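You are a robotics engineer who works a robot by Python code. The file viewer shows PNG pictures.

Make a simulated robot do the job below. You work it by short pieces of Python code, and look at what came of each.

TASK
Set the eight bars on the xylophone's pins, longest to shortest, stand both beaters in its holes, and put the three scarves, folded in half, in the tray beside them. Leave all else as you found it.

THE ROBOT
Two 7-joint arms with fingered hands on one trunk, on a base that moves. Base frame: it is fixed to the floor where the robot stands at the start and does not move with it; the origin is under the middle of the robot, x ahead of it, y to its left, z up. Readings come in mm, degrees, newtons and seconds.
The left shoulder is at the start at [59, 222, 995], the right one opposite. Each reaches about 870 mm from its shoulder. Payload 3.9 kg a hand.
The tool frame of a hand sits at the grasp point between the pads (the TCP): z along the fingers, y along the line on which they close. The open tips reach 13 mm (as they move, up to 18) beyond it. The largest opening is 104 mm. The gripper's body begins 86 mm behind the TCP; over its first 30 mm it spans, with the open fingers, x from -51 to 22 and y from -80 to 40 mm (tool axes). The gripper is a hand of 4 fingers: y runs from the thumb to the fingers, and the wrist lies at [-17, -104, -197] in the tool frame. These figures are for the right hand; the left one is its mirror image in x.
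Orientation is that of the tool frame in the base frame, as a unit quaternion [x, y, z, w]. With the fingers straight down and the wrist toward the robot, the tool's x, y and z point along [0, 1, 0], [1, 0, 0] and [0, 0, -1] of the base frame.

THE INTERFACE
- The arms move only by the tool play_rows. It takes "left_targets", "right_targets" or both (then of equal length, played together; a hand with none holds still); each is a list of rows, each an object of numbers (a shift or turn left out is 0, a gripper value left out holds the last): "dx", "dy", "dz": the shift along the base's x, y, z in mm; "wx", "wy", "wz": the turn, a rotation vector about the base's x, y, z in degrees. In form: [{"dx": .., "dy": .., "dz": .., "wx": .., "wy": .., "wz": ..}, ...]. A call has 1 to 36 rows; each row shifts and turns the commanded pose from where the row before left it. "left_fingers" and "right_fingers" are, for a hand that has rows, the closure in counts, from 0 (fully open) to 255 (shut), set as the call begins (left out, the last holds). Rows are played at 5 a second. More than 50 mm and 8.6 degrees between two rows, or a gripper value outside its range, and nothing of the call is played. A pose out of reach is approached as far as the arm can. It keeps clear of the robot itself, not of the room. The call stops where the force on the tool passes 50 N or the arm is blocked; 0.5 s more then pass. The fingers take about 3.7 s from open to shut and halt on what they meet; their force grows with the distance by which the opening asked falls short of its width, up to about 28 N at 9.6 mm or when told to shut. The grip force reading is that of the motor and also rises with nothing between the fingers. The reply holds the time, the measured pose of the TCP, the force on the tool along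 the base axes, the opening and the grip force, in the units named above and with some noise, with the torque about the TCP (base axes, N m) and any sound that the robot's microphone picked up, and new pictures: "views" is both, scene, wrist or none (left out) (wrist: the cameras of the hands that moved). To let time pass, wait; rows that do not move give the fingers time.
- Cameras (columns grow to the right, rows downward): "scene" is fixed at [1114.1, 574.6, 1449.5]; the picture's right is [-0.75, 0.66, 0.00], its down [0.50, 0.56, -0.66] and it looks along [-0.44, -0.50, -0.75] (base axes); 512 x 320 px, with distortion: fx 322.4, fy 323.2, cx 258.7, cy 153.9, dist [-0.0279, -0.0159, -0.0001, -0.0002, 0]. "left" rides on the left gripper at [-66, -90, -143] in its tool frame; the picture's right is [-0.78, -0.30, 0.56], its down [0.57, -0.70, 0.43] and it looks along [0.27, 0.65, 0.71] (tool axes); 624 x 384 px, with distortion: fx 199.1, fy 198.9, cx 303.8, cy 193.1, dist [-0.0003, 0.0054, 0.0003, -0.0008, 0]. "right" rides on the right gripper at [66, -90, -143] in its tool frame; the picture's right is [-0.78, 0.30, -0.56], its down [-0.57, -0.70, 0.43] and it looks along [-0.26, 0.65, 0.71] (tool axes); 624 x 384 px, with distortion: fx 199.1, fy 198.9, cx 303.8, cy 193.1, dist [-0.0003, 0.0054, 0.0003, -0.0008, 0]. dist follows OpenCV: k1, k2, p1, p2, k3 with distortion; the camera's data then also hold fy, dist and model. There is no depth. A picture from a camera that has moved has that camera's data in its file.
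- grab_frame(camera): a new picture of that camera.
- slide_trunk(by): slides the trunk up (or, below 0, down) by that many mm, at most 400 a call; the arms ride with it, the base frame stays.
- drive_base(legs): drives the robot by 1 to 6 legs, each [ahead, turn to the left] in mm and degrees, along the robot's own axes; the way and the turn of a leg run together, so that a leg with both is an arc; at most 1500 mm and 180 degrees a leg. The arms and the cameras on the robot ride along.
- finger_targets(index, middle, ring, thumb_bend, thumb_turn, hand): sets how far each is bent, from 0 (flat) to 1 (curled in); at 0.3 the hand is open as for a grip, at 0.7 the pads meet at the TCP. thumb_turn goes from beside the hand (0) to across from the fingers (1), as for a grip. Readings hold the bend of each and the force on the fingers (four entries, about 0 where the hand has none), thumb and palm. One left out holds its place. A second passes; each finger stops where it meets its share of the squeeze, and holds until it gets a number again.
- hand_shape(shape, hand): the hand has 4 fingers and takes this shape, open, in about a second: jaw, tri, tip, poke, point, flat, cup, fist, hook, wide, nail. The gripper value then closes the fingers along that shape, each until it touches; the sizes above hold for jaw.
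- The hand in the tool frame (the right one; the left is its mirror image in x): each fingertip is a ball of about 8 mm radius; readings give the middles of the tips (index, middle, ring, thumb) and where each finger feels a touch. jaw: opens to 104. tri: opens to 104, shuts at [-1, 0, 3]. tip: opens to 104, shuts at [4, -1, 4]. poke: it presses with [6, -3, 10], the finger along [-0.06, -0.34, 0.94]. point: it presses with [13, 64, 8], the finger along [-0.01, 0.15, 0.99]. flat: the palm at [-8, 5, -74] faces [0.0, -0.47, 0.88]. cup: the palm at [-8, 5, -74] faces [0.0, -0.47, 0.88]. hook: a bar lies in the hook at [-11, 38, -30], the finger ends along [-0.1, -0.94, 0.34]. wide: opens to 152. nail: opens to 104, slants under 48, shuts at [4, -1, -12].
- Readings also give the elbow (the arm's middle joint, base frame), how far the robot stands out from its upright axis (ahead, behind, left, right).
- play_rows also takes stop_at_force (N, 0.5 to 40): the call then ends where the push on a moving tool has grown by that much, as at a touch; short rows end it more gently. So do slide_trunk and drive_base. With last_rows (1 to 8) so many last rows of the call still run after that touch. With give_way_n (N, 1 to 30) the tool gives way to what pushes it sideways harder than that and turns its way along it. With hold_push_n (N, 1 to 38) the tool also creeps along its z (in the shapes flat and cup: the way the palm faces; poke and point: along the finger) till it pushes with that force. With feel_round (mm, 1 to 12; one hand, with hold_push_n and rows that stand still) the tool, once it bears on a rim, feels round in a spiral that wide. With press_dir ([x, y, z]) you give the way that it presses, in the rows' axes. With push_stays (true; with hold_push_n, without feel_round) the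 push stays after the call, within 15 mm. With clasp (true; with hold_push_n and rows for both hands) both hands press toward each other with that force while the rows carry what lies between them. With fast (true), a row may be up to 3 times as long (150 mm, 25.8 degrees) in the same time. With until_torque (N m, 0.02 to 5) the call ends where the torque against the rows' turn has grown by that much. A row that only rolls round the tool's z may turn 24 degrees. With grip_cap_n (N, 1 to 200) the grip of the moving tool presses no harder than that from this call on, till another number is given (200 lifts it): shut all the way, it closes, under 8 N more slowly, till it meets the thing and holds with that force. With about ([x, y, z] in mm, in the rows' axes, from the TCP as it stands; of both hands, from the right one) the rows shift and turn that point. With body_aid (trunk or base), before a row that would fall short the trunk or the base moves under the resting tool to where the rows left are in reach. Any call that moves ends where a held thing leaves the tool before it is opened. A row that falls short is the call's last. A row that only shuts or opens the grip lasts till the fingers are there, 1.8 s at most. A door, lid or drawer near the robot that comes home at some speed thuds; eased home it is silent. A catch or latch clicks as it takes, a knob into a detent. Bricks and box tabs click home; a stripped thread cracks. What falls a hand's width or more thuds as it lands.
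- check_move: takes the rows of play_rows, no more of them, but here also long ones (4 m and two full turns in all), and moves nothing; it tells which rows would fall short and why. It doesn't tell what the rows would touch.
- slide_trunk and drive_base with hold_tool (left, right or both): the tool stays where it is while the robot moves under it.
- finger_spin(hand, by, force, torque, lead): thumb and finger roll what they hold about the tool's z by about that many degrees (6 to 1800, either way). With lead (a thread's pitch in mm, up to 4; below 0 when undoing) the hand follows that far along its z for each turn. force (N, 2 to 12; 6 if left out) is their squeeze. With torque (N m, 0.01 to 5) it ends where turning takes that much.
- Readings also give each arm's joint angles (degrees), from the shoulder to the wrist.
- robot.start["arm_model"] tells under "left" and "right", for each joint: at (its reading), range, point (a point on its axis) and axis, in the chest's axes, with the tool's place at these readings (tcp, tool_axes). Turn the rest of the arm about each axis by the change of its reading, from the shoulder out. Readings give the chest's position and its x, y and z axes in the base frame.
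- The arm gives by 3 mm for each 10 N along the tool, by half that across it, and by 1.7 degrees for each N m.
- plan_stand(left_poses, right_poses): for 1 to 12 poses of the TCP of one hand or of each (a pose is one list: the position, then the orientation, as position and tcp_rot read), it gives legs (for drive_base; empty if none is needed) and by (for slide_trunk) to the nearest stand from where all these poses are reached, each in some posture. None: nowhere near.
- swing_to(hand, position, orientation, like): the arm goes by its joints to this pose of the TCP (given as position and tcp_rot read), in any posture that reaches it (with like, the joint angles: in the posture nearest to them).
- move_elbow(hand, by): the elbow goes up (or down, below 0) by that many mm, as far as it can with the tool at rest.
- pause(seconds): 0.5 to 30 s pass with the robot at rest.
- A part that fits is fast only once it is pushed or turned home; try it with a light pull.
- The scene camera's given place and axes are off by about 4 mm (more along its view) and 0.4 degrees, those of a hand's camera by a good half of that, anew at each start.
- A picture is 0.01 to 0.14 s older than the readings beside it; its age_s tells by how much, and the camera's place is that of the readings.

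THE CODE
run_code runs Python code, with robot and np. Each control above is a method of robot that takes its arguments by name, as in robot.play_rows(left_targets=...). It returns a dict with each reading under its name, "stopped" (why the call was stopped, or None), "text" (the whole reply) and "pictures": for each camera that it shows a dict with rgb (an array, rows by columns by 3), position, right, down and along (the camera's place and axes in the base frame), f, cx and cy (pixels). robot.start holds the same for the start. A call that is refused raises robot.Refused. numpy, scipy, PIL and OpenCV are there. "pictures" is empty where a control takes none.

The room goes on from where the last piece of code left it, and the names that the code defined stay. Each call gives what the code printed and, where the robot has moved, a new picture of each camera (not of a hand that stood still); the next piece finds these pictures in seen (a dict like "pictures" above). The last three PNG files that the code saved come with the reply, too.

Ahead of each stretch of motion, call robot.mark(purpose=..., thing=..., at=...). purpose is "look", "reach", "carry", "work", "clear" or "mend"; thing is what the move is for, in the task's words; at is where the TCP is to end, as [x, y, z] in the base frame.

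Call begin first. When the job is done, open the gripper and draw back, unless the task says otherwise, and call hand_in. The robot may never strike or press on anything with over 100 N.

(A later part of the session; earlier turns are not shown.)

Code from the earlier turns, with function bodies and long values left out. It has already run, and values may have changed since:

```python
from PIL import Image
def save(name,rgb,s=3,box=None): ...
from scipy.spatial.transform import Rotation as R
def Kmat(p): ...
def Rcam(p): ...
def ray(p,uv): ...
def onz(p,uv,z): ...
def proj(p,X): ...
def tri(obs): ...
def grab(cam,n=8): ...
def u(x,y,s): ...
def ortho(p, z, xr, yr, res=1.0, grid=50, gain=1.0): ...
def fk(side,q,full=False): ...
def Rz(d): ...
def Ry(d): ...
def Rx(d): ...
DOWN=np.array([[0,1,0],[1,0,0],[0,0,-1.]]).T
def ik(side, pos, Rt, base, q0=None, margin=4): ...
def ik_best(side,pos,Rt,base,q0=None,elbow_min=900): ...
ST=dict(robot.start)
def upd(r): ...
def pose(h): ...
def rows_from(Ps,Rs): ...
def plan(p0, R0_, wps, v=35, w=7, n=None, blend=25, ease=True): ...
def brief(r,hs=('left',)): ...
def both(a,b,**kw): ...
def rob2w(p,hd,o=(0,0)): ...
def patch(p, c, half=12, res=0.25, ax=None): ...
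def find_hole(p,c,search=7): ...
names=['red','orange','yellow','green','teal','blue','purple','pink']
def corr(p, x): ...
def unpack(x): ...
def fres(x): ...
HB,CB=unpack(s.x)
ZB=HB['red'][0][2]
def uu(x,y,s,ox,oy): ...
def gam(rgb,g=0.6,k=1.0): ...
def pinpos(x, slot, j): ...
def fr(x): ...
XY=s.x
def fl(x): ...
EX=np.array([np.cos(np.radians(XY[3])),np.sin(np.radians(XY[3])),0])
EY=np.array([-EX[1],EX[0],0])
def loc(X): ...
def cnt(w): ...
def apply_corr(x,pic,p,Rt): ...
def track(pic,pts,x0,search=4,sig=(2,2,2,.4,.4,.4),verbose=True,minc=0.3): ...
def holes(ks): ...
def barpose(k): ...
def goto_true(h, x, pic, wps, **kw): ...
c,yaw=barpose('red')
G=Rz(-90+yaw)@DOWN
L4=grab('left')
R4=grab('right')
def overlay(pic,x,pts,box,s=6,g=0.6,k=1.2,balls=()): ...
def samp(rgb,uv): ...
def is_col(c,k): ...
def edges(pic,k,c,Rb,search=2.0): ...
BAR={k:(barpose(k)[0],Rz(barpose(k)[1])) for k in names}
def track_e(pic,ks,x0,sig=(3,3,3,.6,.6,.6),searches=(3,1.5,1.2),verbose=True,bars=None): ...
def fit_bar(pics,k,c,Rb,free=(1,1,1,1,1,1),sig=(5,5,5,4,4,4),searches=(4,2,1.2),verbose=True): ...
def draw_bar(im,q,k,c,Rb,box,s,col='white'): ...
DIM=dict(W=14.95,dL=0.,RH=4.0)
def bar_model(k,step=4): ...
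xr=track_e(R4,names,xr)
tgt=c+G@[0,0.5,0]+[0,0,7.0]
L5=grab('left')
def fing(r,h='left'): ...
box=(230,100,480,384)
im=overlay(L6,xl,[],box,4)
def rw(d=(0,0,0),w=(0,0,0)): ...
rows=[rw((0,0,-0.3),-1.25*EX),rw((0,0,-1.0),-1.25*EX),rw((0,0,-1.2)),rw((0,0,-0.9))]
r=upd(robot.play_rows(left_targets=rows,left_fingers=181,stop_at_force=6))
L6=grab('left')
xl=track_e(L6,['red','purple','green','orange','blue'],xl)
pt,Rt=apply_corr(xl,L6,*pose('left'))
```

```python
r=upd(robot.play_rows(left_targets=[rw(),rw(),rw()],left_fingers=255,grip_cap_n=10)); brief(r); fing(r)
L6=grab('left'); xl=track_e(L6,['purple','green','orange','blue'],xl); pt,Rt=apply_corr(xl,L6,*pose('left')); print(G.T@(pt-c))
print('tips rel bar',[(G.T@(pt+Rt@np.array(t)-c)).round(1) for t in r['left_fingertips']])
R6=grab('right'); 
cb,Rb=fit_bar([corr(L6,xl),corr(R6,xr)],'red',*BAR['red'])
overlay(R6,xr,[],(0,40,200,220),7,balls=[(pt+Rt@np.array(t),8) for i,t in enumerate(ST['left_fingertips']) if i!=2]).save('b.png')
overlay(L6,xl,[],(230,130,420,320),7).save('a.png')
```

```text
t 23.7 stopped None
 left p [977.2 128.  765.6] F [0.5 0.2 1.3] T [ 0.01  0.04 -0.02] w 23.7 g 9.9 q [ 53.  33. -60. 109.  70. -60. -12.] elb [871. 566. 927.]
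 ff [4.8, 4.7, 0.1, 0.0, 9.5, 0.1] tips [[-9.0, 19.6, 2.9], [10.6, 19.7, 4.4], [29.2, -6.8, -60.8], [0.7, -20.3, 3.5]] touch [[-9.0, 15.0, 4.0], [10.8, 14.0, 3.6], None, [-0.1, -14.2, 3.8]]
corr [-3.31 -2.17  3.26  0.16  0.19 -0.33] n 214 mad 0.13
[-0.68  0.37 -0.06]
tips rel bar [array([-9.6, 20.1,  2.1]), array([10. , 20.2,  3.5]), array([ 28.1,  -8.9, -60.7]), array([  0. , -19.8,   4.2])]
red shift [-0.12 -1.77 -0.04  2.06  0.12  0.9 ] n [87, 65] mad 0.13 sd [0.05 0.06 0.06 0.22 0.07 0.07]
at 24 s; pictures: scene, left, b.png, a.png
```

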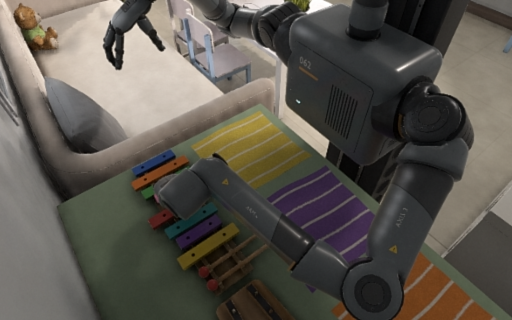

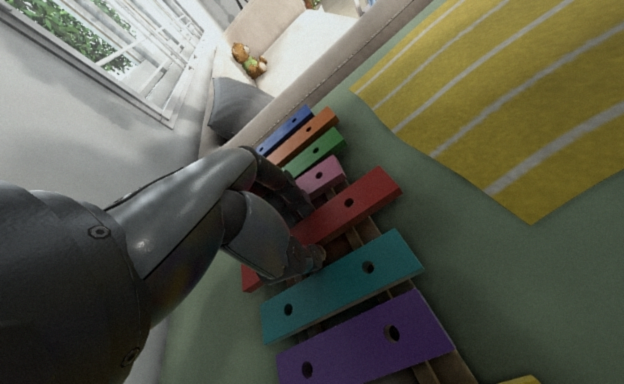

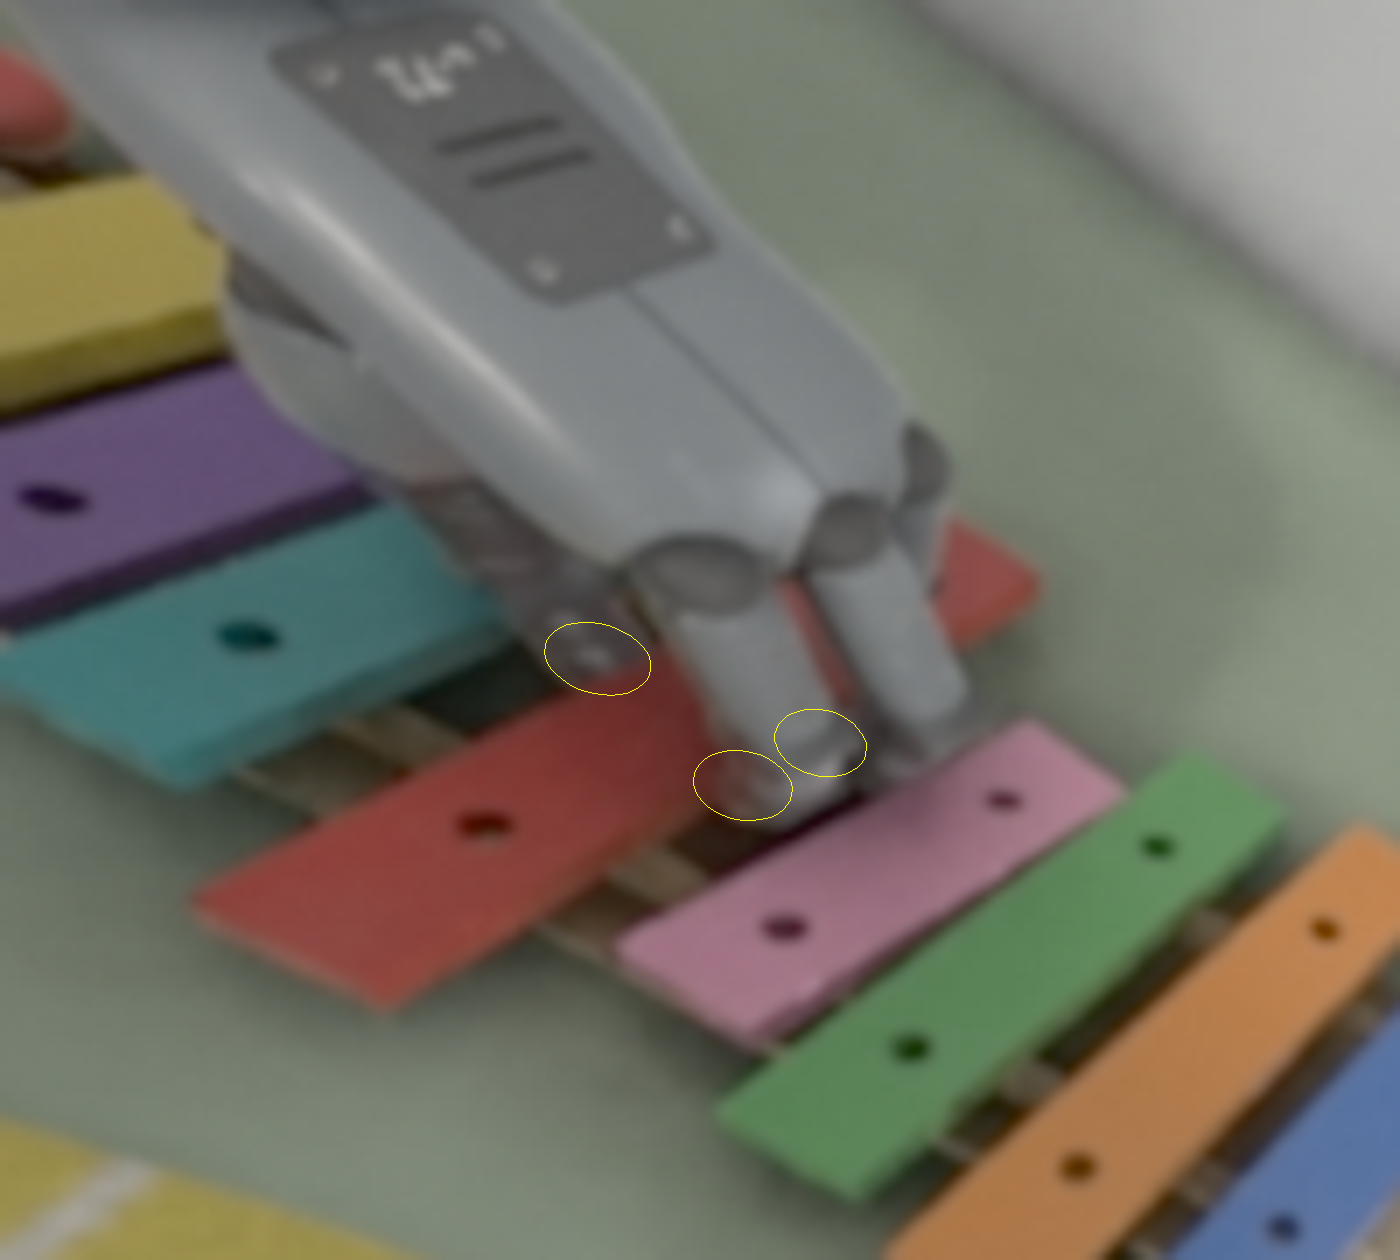

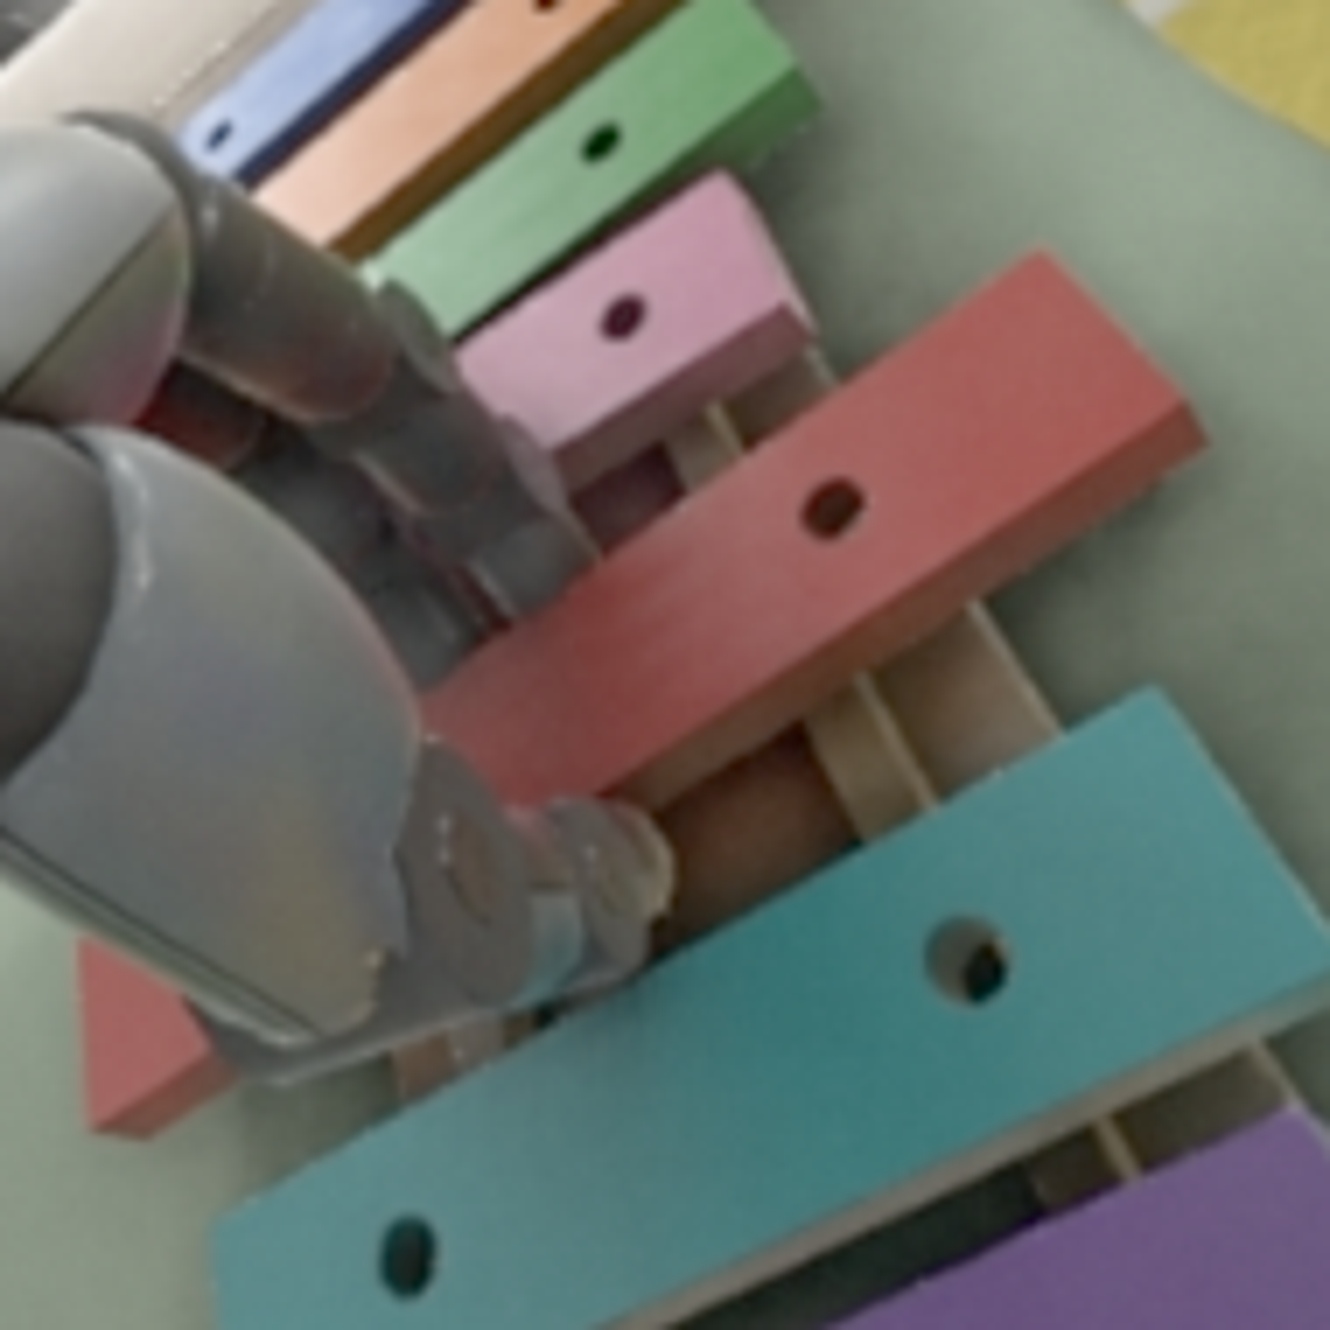

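```python
def slotc(i): return (pinpos(XY,i,0)+pinpos(XY,i,1))/2
SLOT={k:7-i for i,k in enumerate(names)}
RX=Rz(XY[3])
def inhand(pt,Rt,cb,Rb): return Rt.T@(cb-pt),Rt.T@Rb
def tool_for(cb,Rb,ih): Rt=Rb@ih[1].T; return cb-Rt@ih[0],Rt
Rb=Rz(np.degrees(np.arctan2(Rb[1,0],Rb[0,0])))
IH=inhand(pt,Rt,cb,Rb); print(IH)
sc=slotc(7); hov=sc-EY*22+[0,0,0]; hov[2]=826
pH,RH_=tool_for(hov,RX,IH)
robot.mark(purpose='carry',thing='longest bar (red)',at=[float(sc[0]),float(sc[1]),795.])
rows=[rw((0,0,3)),rw((0,0,7))]+plan(pt+[0,0,10],Rt,[(pt+[0,5,65],Rt),(pH+[-8,-90,15],RH_),(pH,RH_)],v=40,blend=40)
print(len(rows),robot.check_move(left_targets=rows)['text'])
```

```text
(array([0.68, 1.4 , 0.16]), array([[ 1.  , -0.01,  0.01],
       [-0.01, -1.  ,  0.04],
       [ 0.01, -0.04, -1.  ]]))
20 every row is in reach
left fingertips at the last pose, as now bent (base frame): [[1017.0, 670.0, 820.0], [1037.0, 668.0, 820.0], [1058.0, 696.0, 884.0], [1029.0, 709.0, 819.0]]
at 24 s; pictures: scene
```

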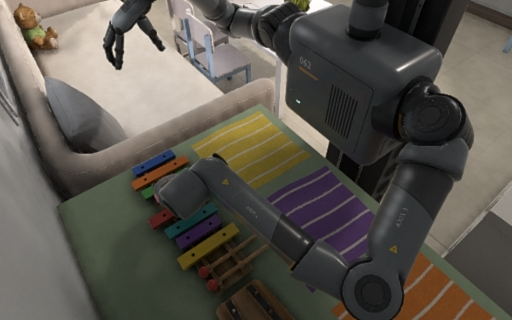

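```python
r=upd(robot.play_rows(left_targets=rows)); brief(r); fing(r)
L7=grab('left',12); R7=grab('right'); S7=grab('scene')
pt,Rt=apply_corr(xl,L7,*pose('left'))
pins=[pinpos(XY,i,j) for i in range(8) for j in (0,1)]
box=(200,60,500,384); im=overlay(L7,xl,pins,box,4); draw_bar(im,corr(L7,xl),'red',pt+Rt@IH[0],Rt@IH[1],box,4); im.save('a.png')
```

```text
t 25.6 stopped stopped in row 8 (left hand): the held thing left the tool; the commanded pose is now the measured one
 left p [987.4 252.8 832.2] F [-0.2  0.   0.3] T [ 0.03 -0.03 -0.01] w 12.2 g 0.0 q [ 46.  53. -44. 123.  87. -67. -20.] elb [835. 663. 961.]
 ff [0.1, 0.0, 0.1, 0.0, 0.1, 0.1] tips [[-7.9, 13.2, 3.8], [10.7, 12.7, 4.5], [29.7, -8.1, -54.7], [-0.6, -14.4, 1.8]] touch None
at 26 s; pictures: scene, left, a.png
```

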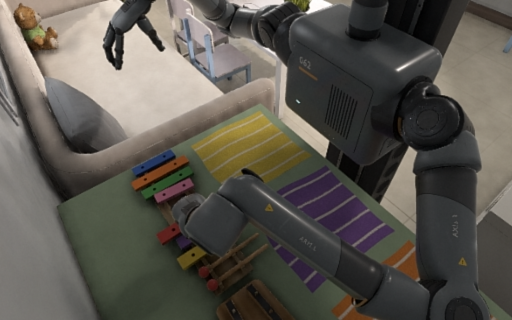

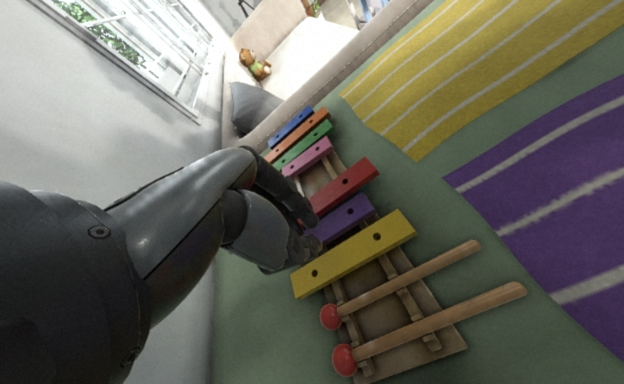

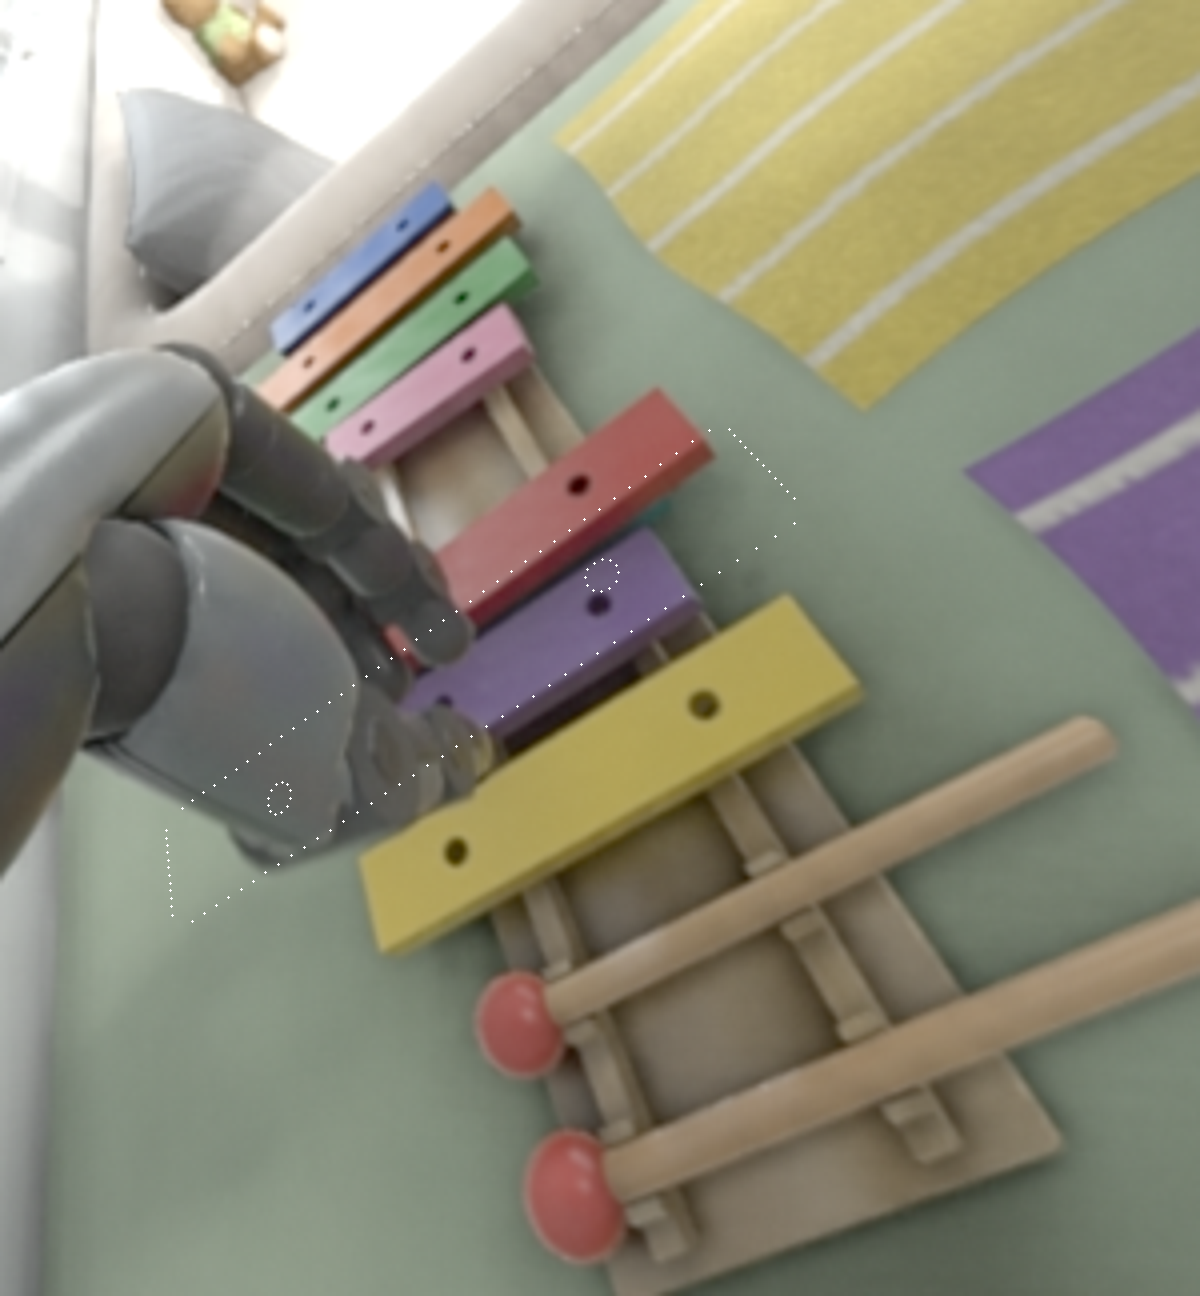

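```python
print(r['text'][:300])
xl=track_e(L7,['yellow','purple','green','orange','blue'],xl); xr=track_e(R7,['green','orange','blue'],xr,sig=(.5,.5,.5,.1,.1,.1))
qL=corr(L7,xl);qR=corr(R7,xr);qS=corr(S7,CB['S0'])
o=[ortho(q,ZB+10,(860,1090),(20,300),0.4,gain=1.6,grid=10) for q in(qL,qR)]
im=Image.new('RGB',(o[0].width*2,o[0].height)); im.paste(o[0],(0,0)); im.paste(o[1],(o[0].width,0)); im.save('a.png')
save('b.png',gam(R7['rgb'],.6,1.2),7,(0,20,200,200))
```

```text
t: 25.6
left_position: [987.4, 252.8, 832.2]
left_tcp_rot: [0.999, -0.031, 0.004, 0.022]
left_ft_force: [-0.2, 0.0, 0.3]
left_torque: [0.03, -0.03, -0.01]
left_width: 12.2
left_grasp_force: 0.0
left_shape: tri
left_bend: [0.66, 0.66, 0.96, 0.65, 1.0]
left_finger forces: [0.1, 0.0, 0.1, 0.0, 0.1, 0.1
corr [-2.54  0.43  1.97 -0.23  0.2  -0.4 ] n 360 mad 0.11
corr [ 4.28 -1.98 -3.49  0.24  0.31  0.21] n 320 mad 0.23
at 26 s; pictures: a.png, b.png
```

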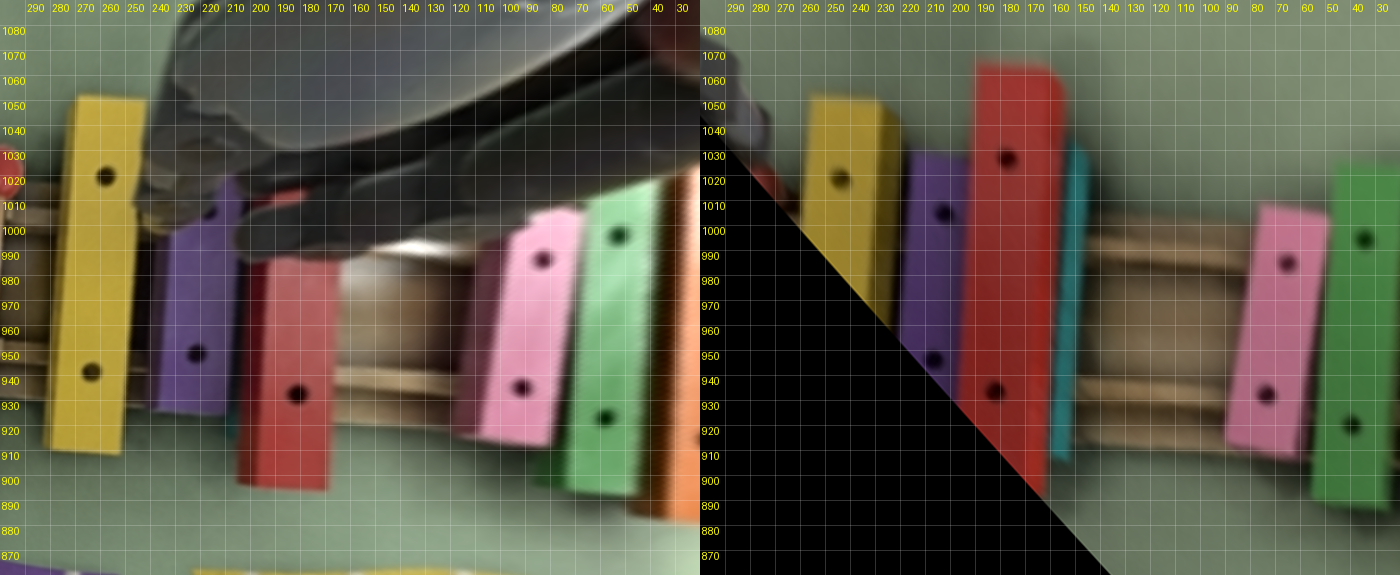

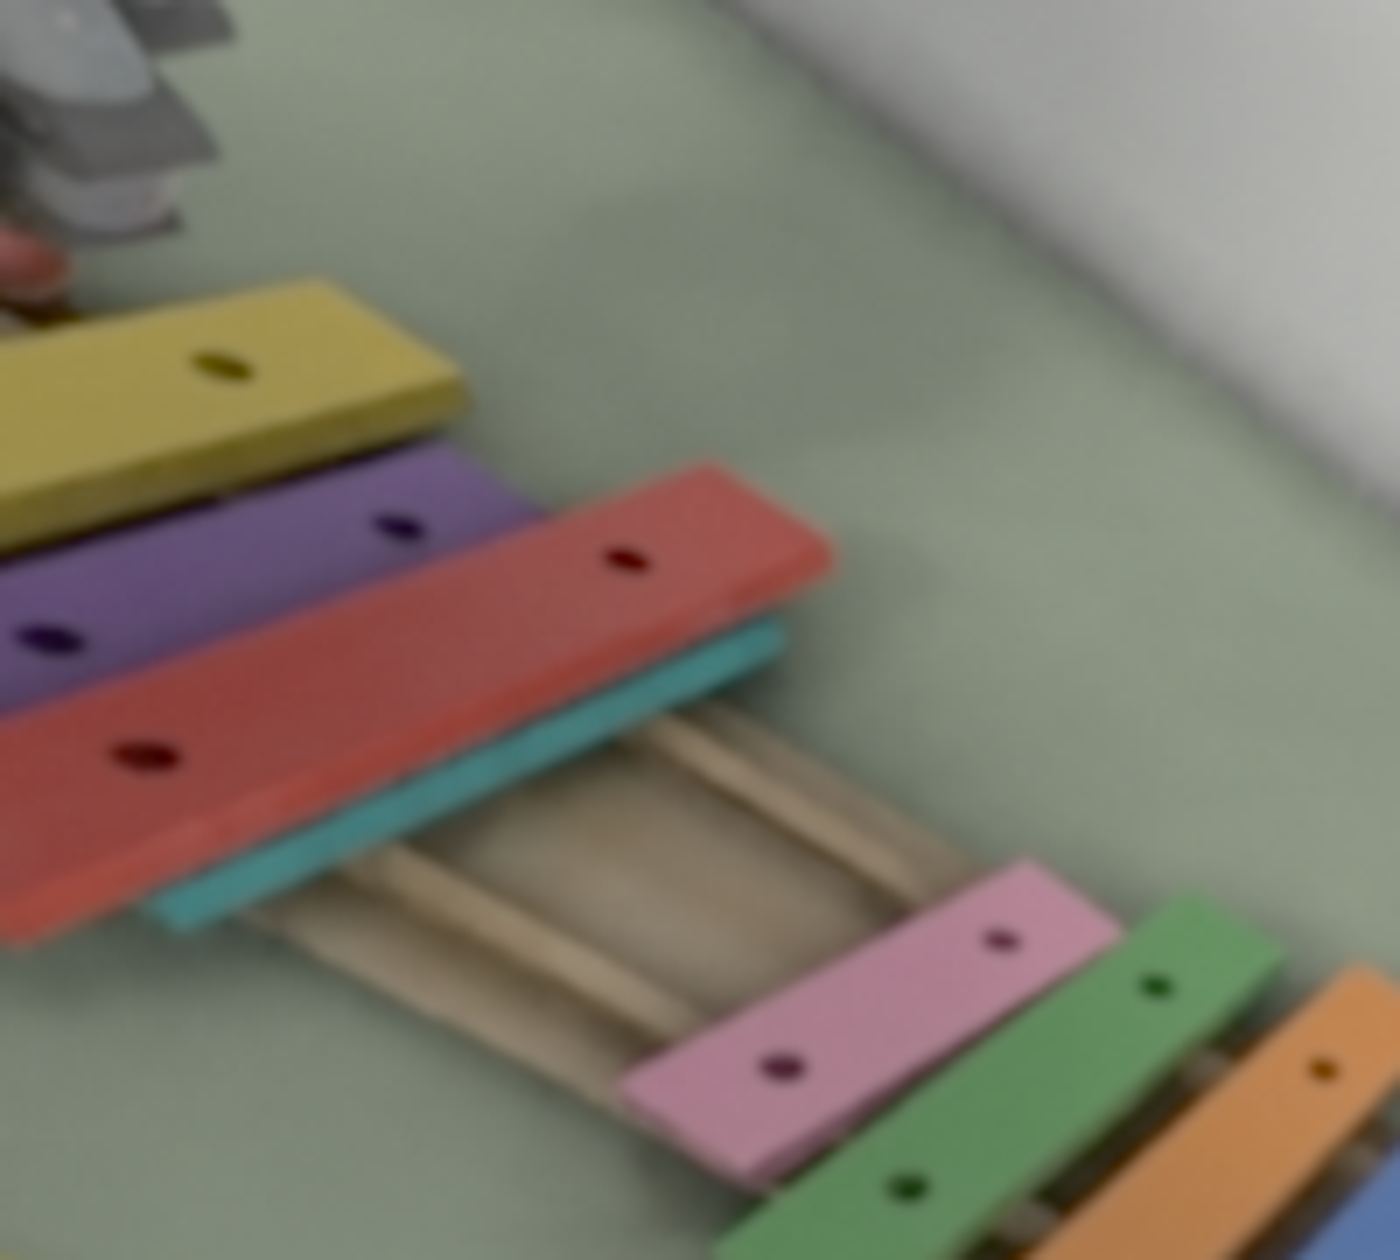

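```python
flat=(1,1,0,0,0,1)
BAR['red']=fit_bar([qL,qR],'red',[980,180,ZB+10],Rz(-3),free=(1,1,1,0,0,1))
BAR['pink']=fit_bar([qL,qR],'pink',[963,75,ZB],Rz(-8),free=flat)
def yawof(Rb): return np.degrees(np.arctan2(Rb[1,0],Rb[0,0]))
for k in('red','pink'): print(k,BAR[k][0],yawof(BAR[k][1]))
c,Rb=BAR['red']; G=Rz(-90+yawof(Rb))@DOWN
robot.mark(purpose='mend',thing='longest bar (red)',at=[float(c[0]),float(c[1]),780.])
rows=goto_true('left',xl,L7,[(c+[0,0,32],G),(c+[0,0,8],G)],v=22,blend=15)
r=upd(robot.play_rows(left_targets=rows,left_fingers=cnt(39))); brief(r); fing(r)
L8=grab('left'); xl=track_e(L8,['red','yellow','purple','green','orange','blue','pink'],xl); pt,Rt=apply_corr(xl,L8,*pose('left')); print(G.T@(pt-c),np.degrees(R.from_matrix(Rt@G.T).as_rotvec()))
```

```text
red shift [-0.77 -0.85  0.68  0.    0.   -0.21] n [71, 98] mad 0.13 sd [0.07 0.05 0.07 0.   0.   0.08]
pink shift [-0.17 -1.54 -0.   -0.   -0.   -0.94] n [68, 90] mad 0.11 sd [0.1  0.06 0.   0.   0.   0.13]
red [979.23 179.15 778.99] -3.2144204667206173
pink [962.83  73.46 768.31] -8.942234769936523
t 27.6 stopped None
 left p [982.9 178.1 784.8] F [ 0.2 -0.1  0.4] T [ 0.03  0.01 -0.02] w 36.9 g 0.1 q [ 51.  40. -56. 115.  74. -65. -13.] elb [863. 602. 938.]
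 ff [0.1, 0.1, 0.0, 0.0, 0.0, 0.1] tips [[-8.9, 26.6, 4.0], [10.5, 25.4, 4.1], [30.0, -8.0, -54.3], [0.2, -28.5, 2.9]] touch None
corr [-2.43 -1.72  2.99  0.06  0.29 -0.41] n 463 mad 0.14
[ 0.01  3.05 -8.38] [ 0.17 -0.06  0.05]
at 28 s; pictures: scene, left
```

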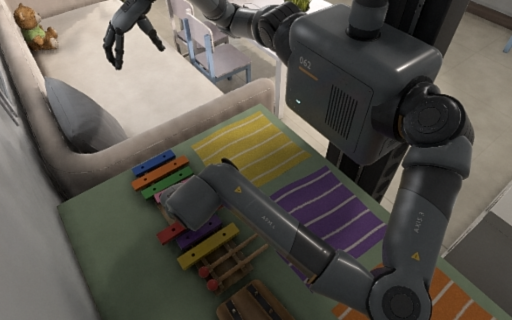

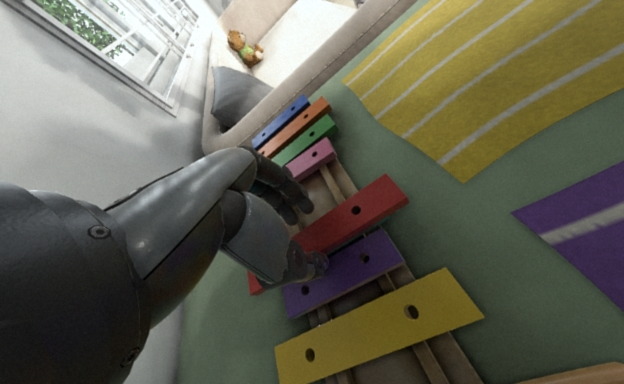

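```python
r=upd(robot.play_rows(left_targets=[rw((0,0,-2.5)),rw((0,0,-2.5)),rw((0,0,-1.5)),rw((0,0,-1.0)),rw((0,0,-0.6))],stop_at_force=4)); brief(r); fing(r)
r=upd(robot.play_rows(left_targets=[rw(),rw(),rw()],left_fingers=255,grip_cap_n=6)); brief(r); fing(r)
L9=grab('left'); R9=grab('right'); xl=track_e(L9,['yellow','green','orange','blue','pink'],xl); pt,Rt=apply_corr(xl,L9,*pose('left'))
cb,Rb=fit_bar([corr(L9,xl),corr(R9,xr)],'red',*BAR['red']); IH=inhand(pt,Rt,cb,Rb); print(IH)
fit_bar([corr(L9,xl)],'purple',*BAR['purple'],free=flat)
box=(240,150,400,310); im=overlay(L9,xl,[pt+Rt@np.array(t) for t in r['left_touch'] if t],box,8,balls=[(pt+Rt@np.array(t),8) for i,t in enumerate(ST['left_fingertips']) if i!=2]); draw_bar(im,corr(L9,xl),'red',cb,Rb,box,8); im.save('a.png')
```

```text
t 29.4 stopped stopped in row 5 (left hand): the force on the tool changed by as much as was asked; the commanded pose now lies on the row's line, as far along as the tool got
 left p [982.9 178.1 778.8] F [ 0.5 -0.8  1.3] T [ 0.14  0.03 -0.05] w 38.2 g 0.1 q [ 51.  40. -56. 115.  73. -64. -13.] elb [861. 601. 936.]
 ff [0.0, 0.0, 0.0, 0.0, 0.7, 0.1] tips [[-8.9, 26.6, 4.0], [10.5, 25.4, 4.1], [30.0, -8.0, -54.3], [0.2, -28.5, 2.9]] touch [None, None, None, [-4.3, -30.6, 13.2]]
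t 31.2 stopped None
 left p [983.1 178.3 778.8] F [ 0.5 -0.6  1.4] T [ 0.17  0.04 -0.07] w 25.7 g 6.1 q [ 51.  40. -56. 115.  74. -64. -14.] elb [861. 602. 936.]
 ff [2.2, 3.0, 0.0, 0.0, 6.1, 0.0] tips [[-8.2, 18.9, 4.3], [11.2, 18.6, 3.8], [29.6, -7.6, -61.1], [0.4, -22.9, 3.6]] touch [[-8.6, 12.5, 4.1], [10.5, 12.2, 3.6], None, [-0.5, -17.9, 4.3]]
corr [-1.62 -1.83  3.38  0.13  0.54 -0.44] n 292 mad 0.14
red shift [ 0.06 -2.    0.09  1.93  0.38  0.52] n [86, 57] mad 0.18 sd [0.05 0.06 0.08 0.3  0.08 0.07]
(array([-0.15, -0.82,  2.31]), array([[ 1.  , -0.01,  0.01],
       [-0.01, -1.  ,  0.03],
       [ 0.  , -0.03, -1.  ]]))
purple shift [ 0.56 -0.03 -0.    0.    0.    0.07] n [76] mad 0.26 sd [0.07 0.05 0.   0.   0.   0.09]
at 31 s; pictures: scene, left, a.png
```

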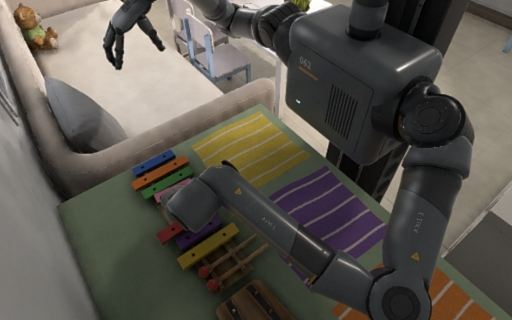

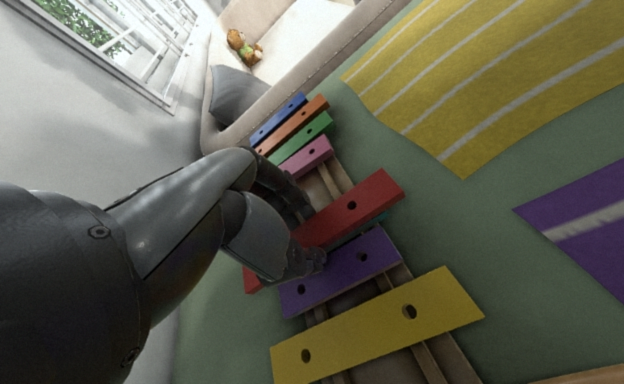

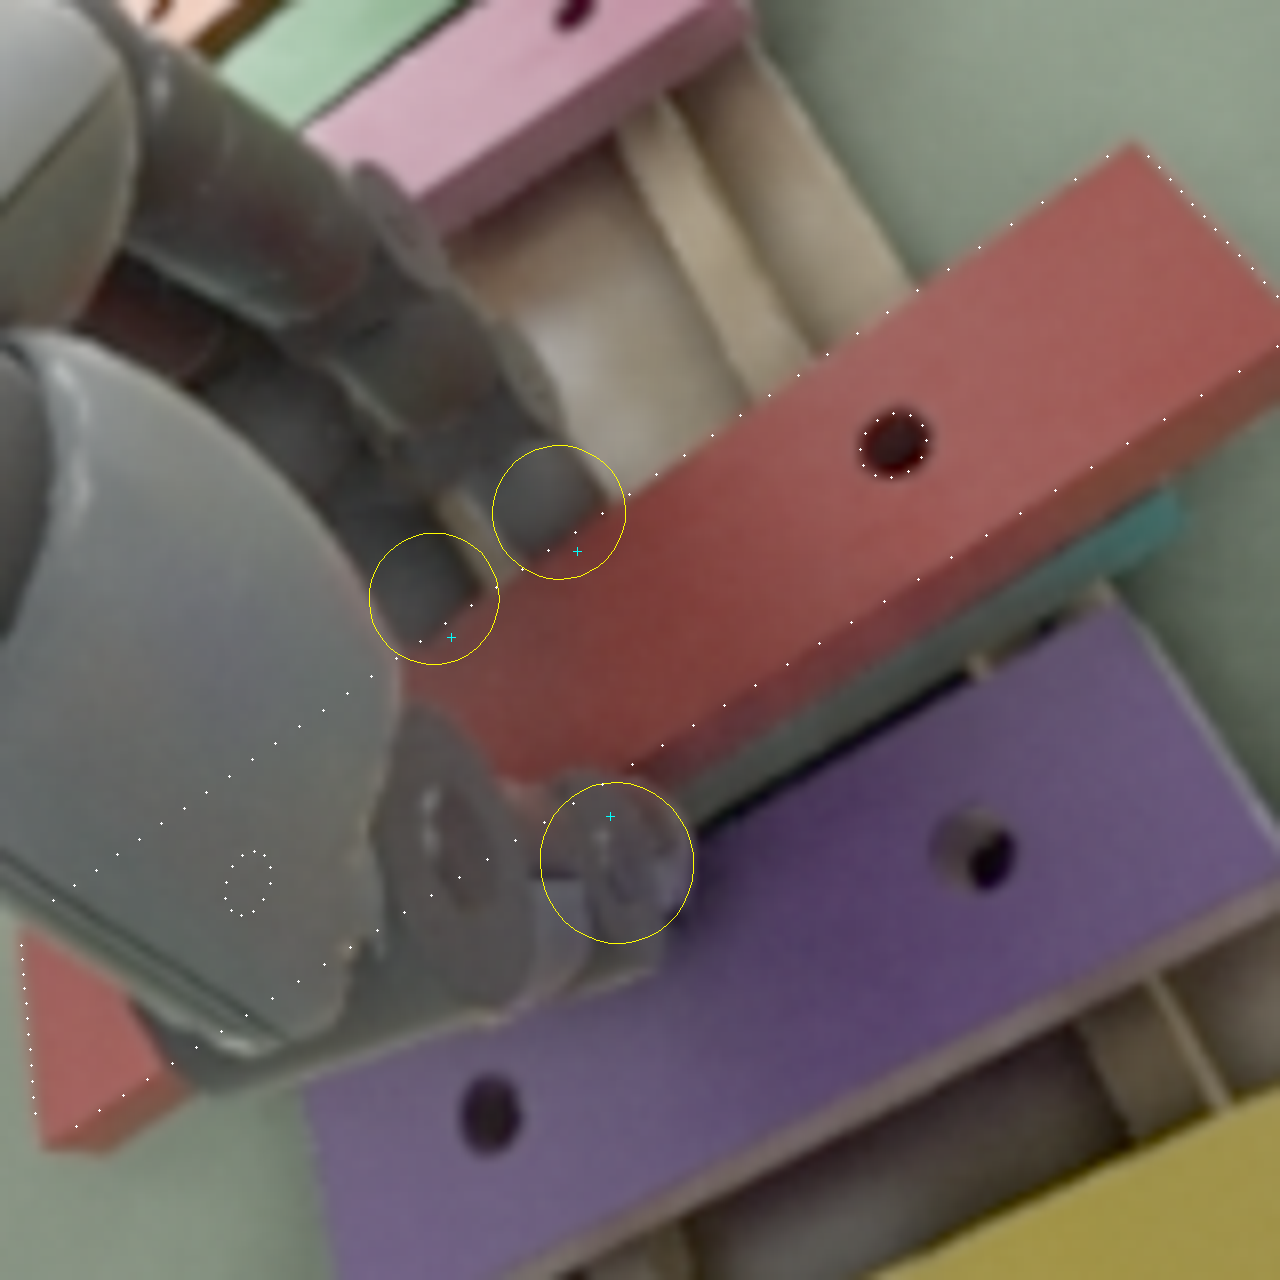

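```python
def inhand_pic(pic,k,IH,x=None,extra=(),**kw):
    x=xl if x is None else x
    p0=np.array(pic['position']); Rc=Rcam(pic)
    pt,Rt=apply_corr(x,pic,*pose('left'))
    cb,Rb=fit_bar([corr(pic,x)]+list(extra),k,pt+Rt@IH[0],Rt@IH[1],verbose=False,**kw); ih=inhand(pt,Rt,cb,Rb)
    print(' in hand',ih[0],np.degrees(R.from_matrix(ih[1]@np.diag([1,-1,-1.])).as_rotvec())); return ih
r=upd(robot.play_rows(left_targets=[rw((0,0,2)),rw((0,0,2))])); brief(r); fing(r)
for i in range(3):
    pic=robot.grab_frame(camera='left')['pictures']['left']; inhand_pic(pic,'red',IH)
r=upd(robot.pause(seconds=1.0)); brief(r); fing(r)
L10=grab('left'); R10=grab('right'); ih=inhand_pic(L10,'red',IH,extra=[corr(R10,xr)]); ih=inhand_pic(L10,'red',IH)
```

```text
t 32.1 stopped None
 left p [983.4 178.1 782.5] F [ 0.2 -0.2  0.1] T [ 0.05  0.02 -0.03] w 25.6 g 6.5 q [ 51.  40. -56. 115.  74. -64. -13.] elb [862. 602. 937.]
 ff [2.5, 2.7, 0.0, 0.1, 5.3, 0.1] tips [[-8.2, 18.9, 4.3], [11.2, 18.6, 3.8], [29.7, -5.6, -63.7], [0.4, -22.9, 3.6]] touch [[-9.3, 13.3, 4.5], [11.3, 11.5, 4.1], None, [0.2, -16.3, 2.8]]
 in hand [-0.45 -0.53  2.78] [ 1.38  0.84 -0.94]
 in hand [-0.45 -0.51  2.81] [ 1.35  0.9  -0.97]
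 in hand [-0.46 -0.61  2.66] [ 1.53  0.81 -0.9 ]
t 33.1 stopped None
 left p [983.3 178.1 782.6] F [ 0.4 -0.1 -0.1] T [ 0.04  0.04 -0.03] w 25.6 g 5.6 q [ 51.  40. -56. 115.  74. -64. -13.] elb [862. 602. 937.]
 ff [2.5, 2.8, 0.1, 0.0, 5.2, 0.0] tips [[-8.2, 18.9, 4.3], [11.2, 18.6, 3.8], [29.7, -5.6, -63.7], [0.4, -22.9, 3.6]] touch [[-9.0, 13.1, 3.8], [11.4, 12.6, 3.9], None, [-0.4, -16.4, 2.7]]
 in hand [-0.29 -0.83  2.34] [ 1.22  0.32 -0.65]
 in hand [-0.46 -0.56  2.84] [ 1.31  0.84 -0.96]
at 33 s; pictures: scene, left
```

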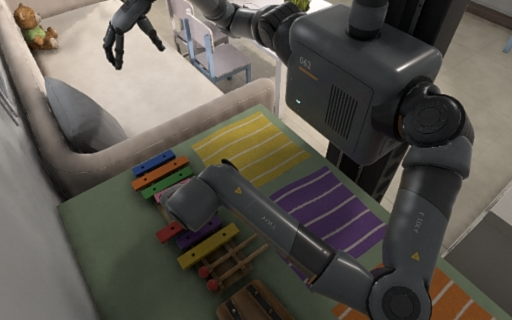

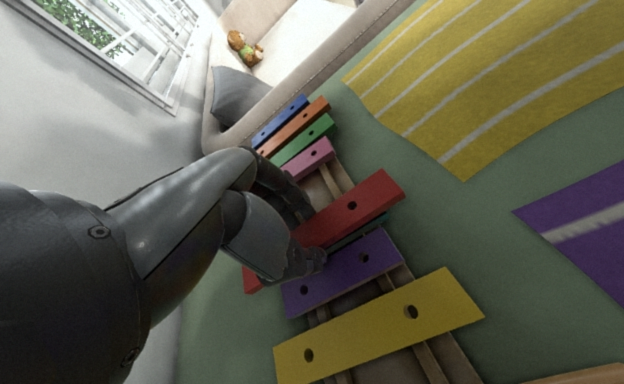

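```python
IH=ih
pt,Rt=apply_corr(xl,L10,*pose('left'))
robot.mark(purpose='carry',thing='longest bar (red)',at=[float(sc[0]),float(sc[1]),795.])
rows=plan(pt,Rt,[(pt+[0,5,8],Rt),(pt+[4,75,22],Rt),(pt+[12,150,32],Rt)],v=18,blend=20)
r=upd(robot.play_rows(left_targets=rows)); brief(r); fing(r)
L11=grab('left'); ih=inhand_pic(L11,'red',IH)
overlay(L11,xl,pins,(200,60,560,384),4).save('a.png')
```

```text
t 35.7 stopped None
 left p [994.9 328.5 814.8] F [ 0.3 -0.4  0.4] T [ 0.11  0.02 -0.05] w 25.6 g 5.8 q [ 40.  63. -39. 125.  93. -67. -29.] elb [797. 706. 976.]
 ff [2.5, 2.8, 0.0, 0.1, 5.3, 0.0] tips [[-8.2, 18.9, 4.3], [11.2, 18.6, 3.8], [29.7, -5.6, -63.7], [0.4, -22.9, 3.6]] touch [[-9.2, 13.6, 4.0], [11.0, 12.0, 4.3], None, [0.0, -16.0, 2.3]]
 in hand [-0.23 -0.38  2.98] [ 1.39  0.94 -1.  ]
at 36 s; pictures: scene, left, a.png
```

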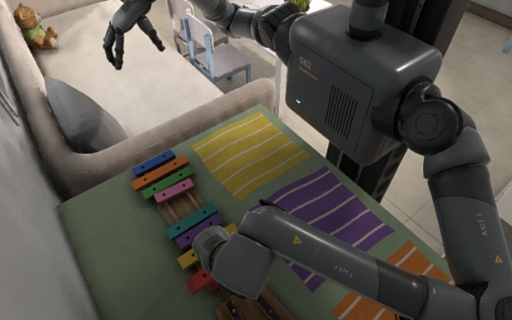

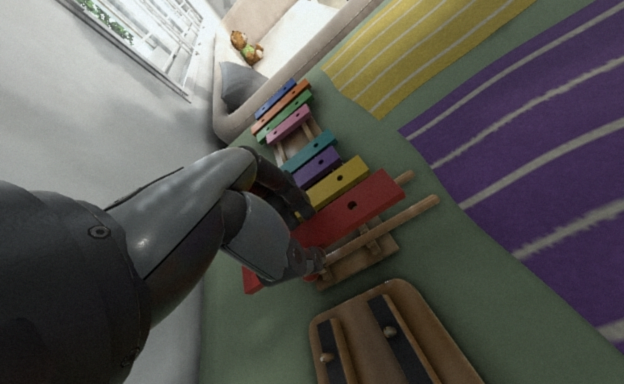

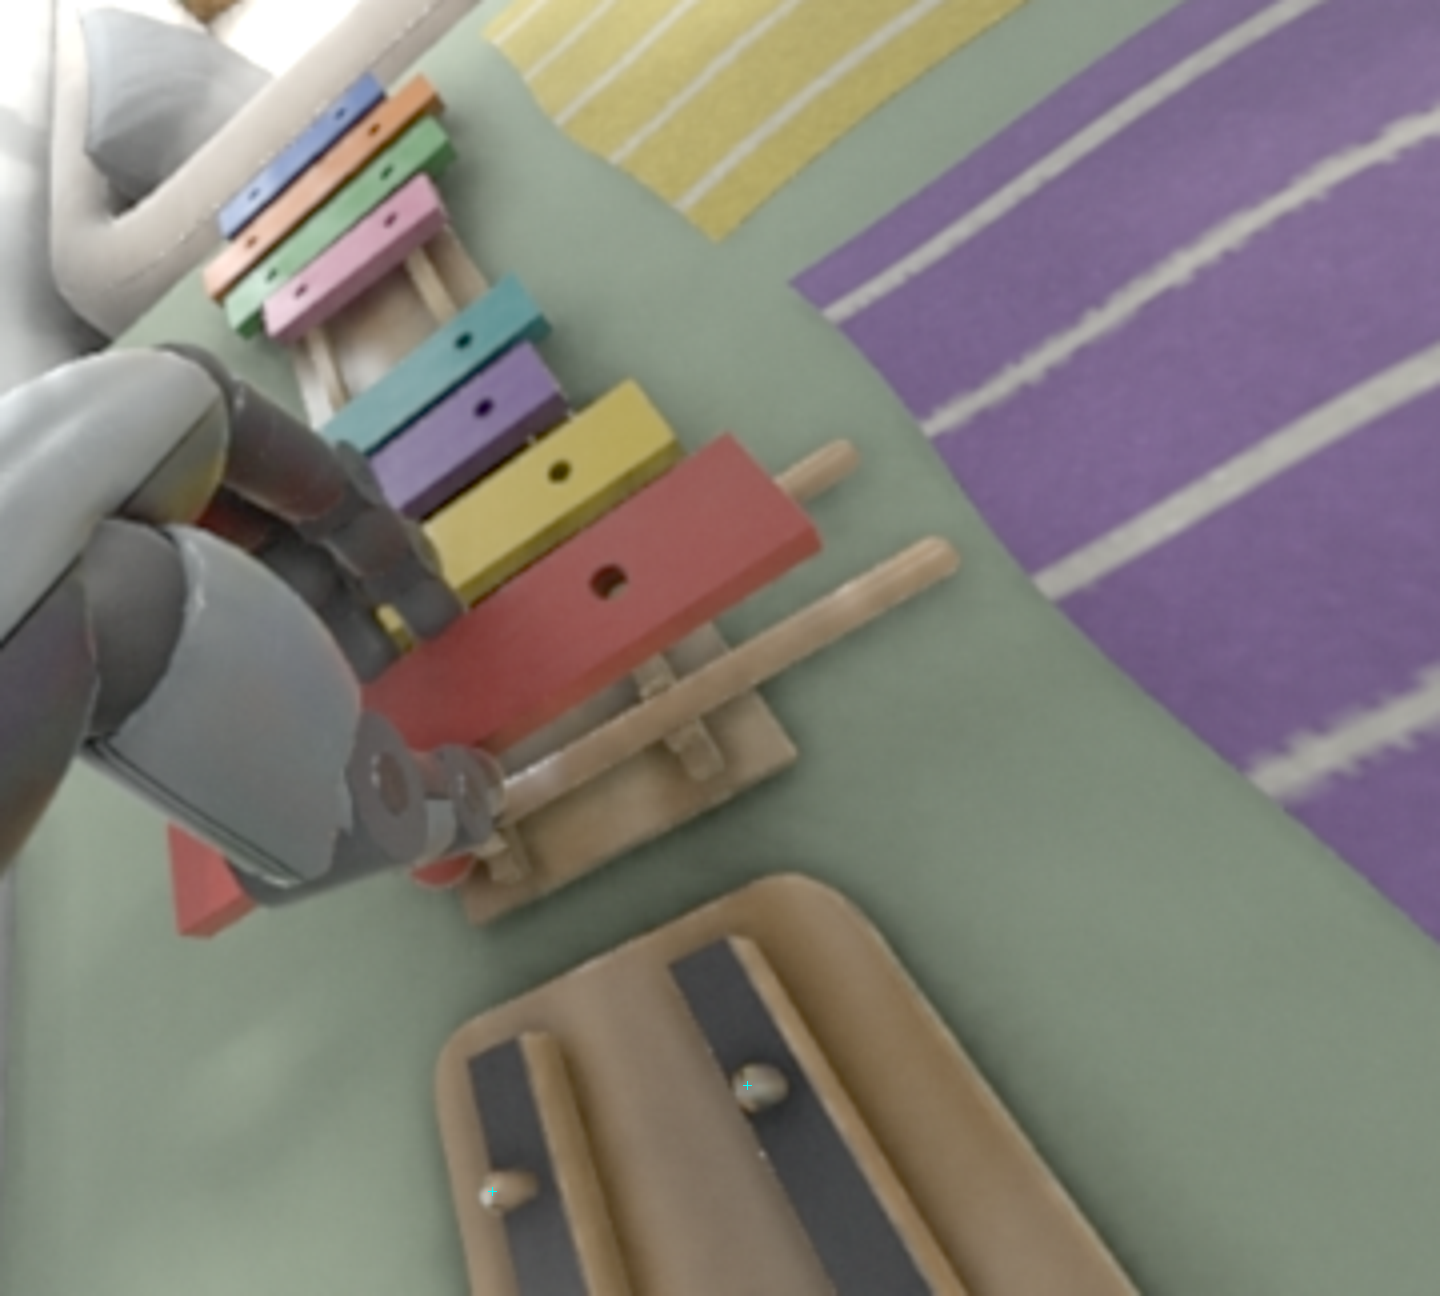

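```python
IH=(ih[0],ih[1]@np.eye(3))
hov=slotc(7)-EY*20; hov[2]=820
pH,RH_=tool_for(hov,RX,IH)
pt,Rt=apply_corr(xl,L11,*pose('left'))
rows=plan(pt,Rt,[(pt+[4,50,6],RH_),(pH,RH_)],v=22,blend=20)
r=upd(robot.play_rows(left_targets=rows)); brief(r); fing(r)
L12=grab('left',12); ih=inhand_pic(L12,'red',IH)
overlay(L12,xl,pins,(220,110,480,384),5).save('a.png')
```

```text
t 39.8 stopped None
 left p [1028.3  689.1  820.5] F [ 0.2  0.  -0.2] T [ 0.01  0.02 -0.02] w 24.3 g 6.5 q [ 19.  86. -16.  87. 125. -89. -86.] elb [ 706.  768. 1044.]
 ff [2.5, 2.6, 0.0, 0.0, 5.0, 0.1] tips [[-8.2, 18.9, 4.3], [11.4, 18.9, 4.2], [29.7, -5.6, -63.7], [0.4, -22.9, 3.6]] touch [[-8.0, 12.8, 3.8], [10.7, 13.0, 4.8], None, [0.3, -16.2, 2.6]]
 in hand [-0.05 -0.69  3.24] [ 1.67 -1.78  0.01]
at 40 s; pictures: scene, left, a.png
```

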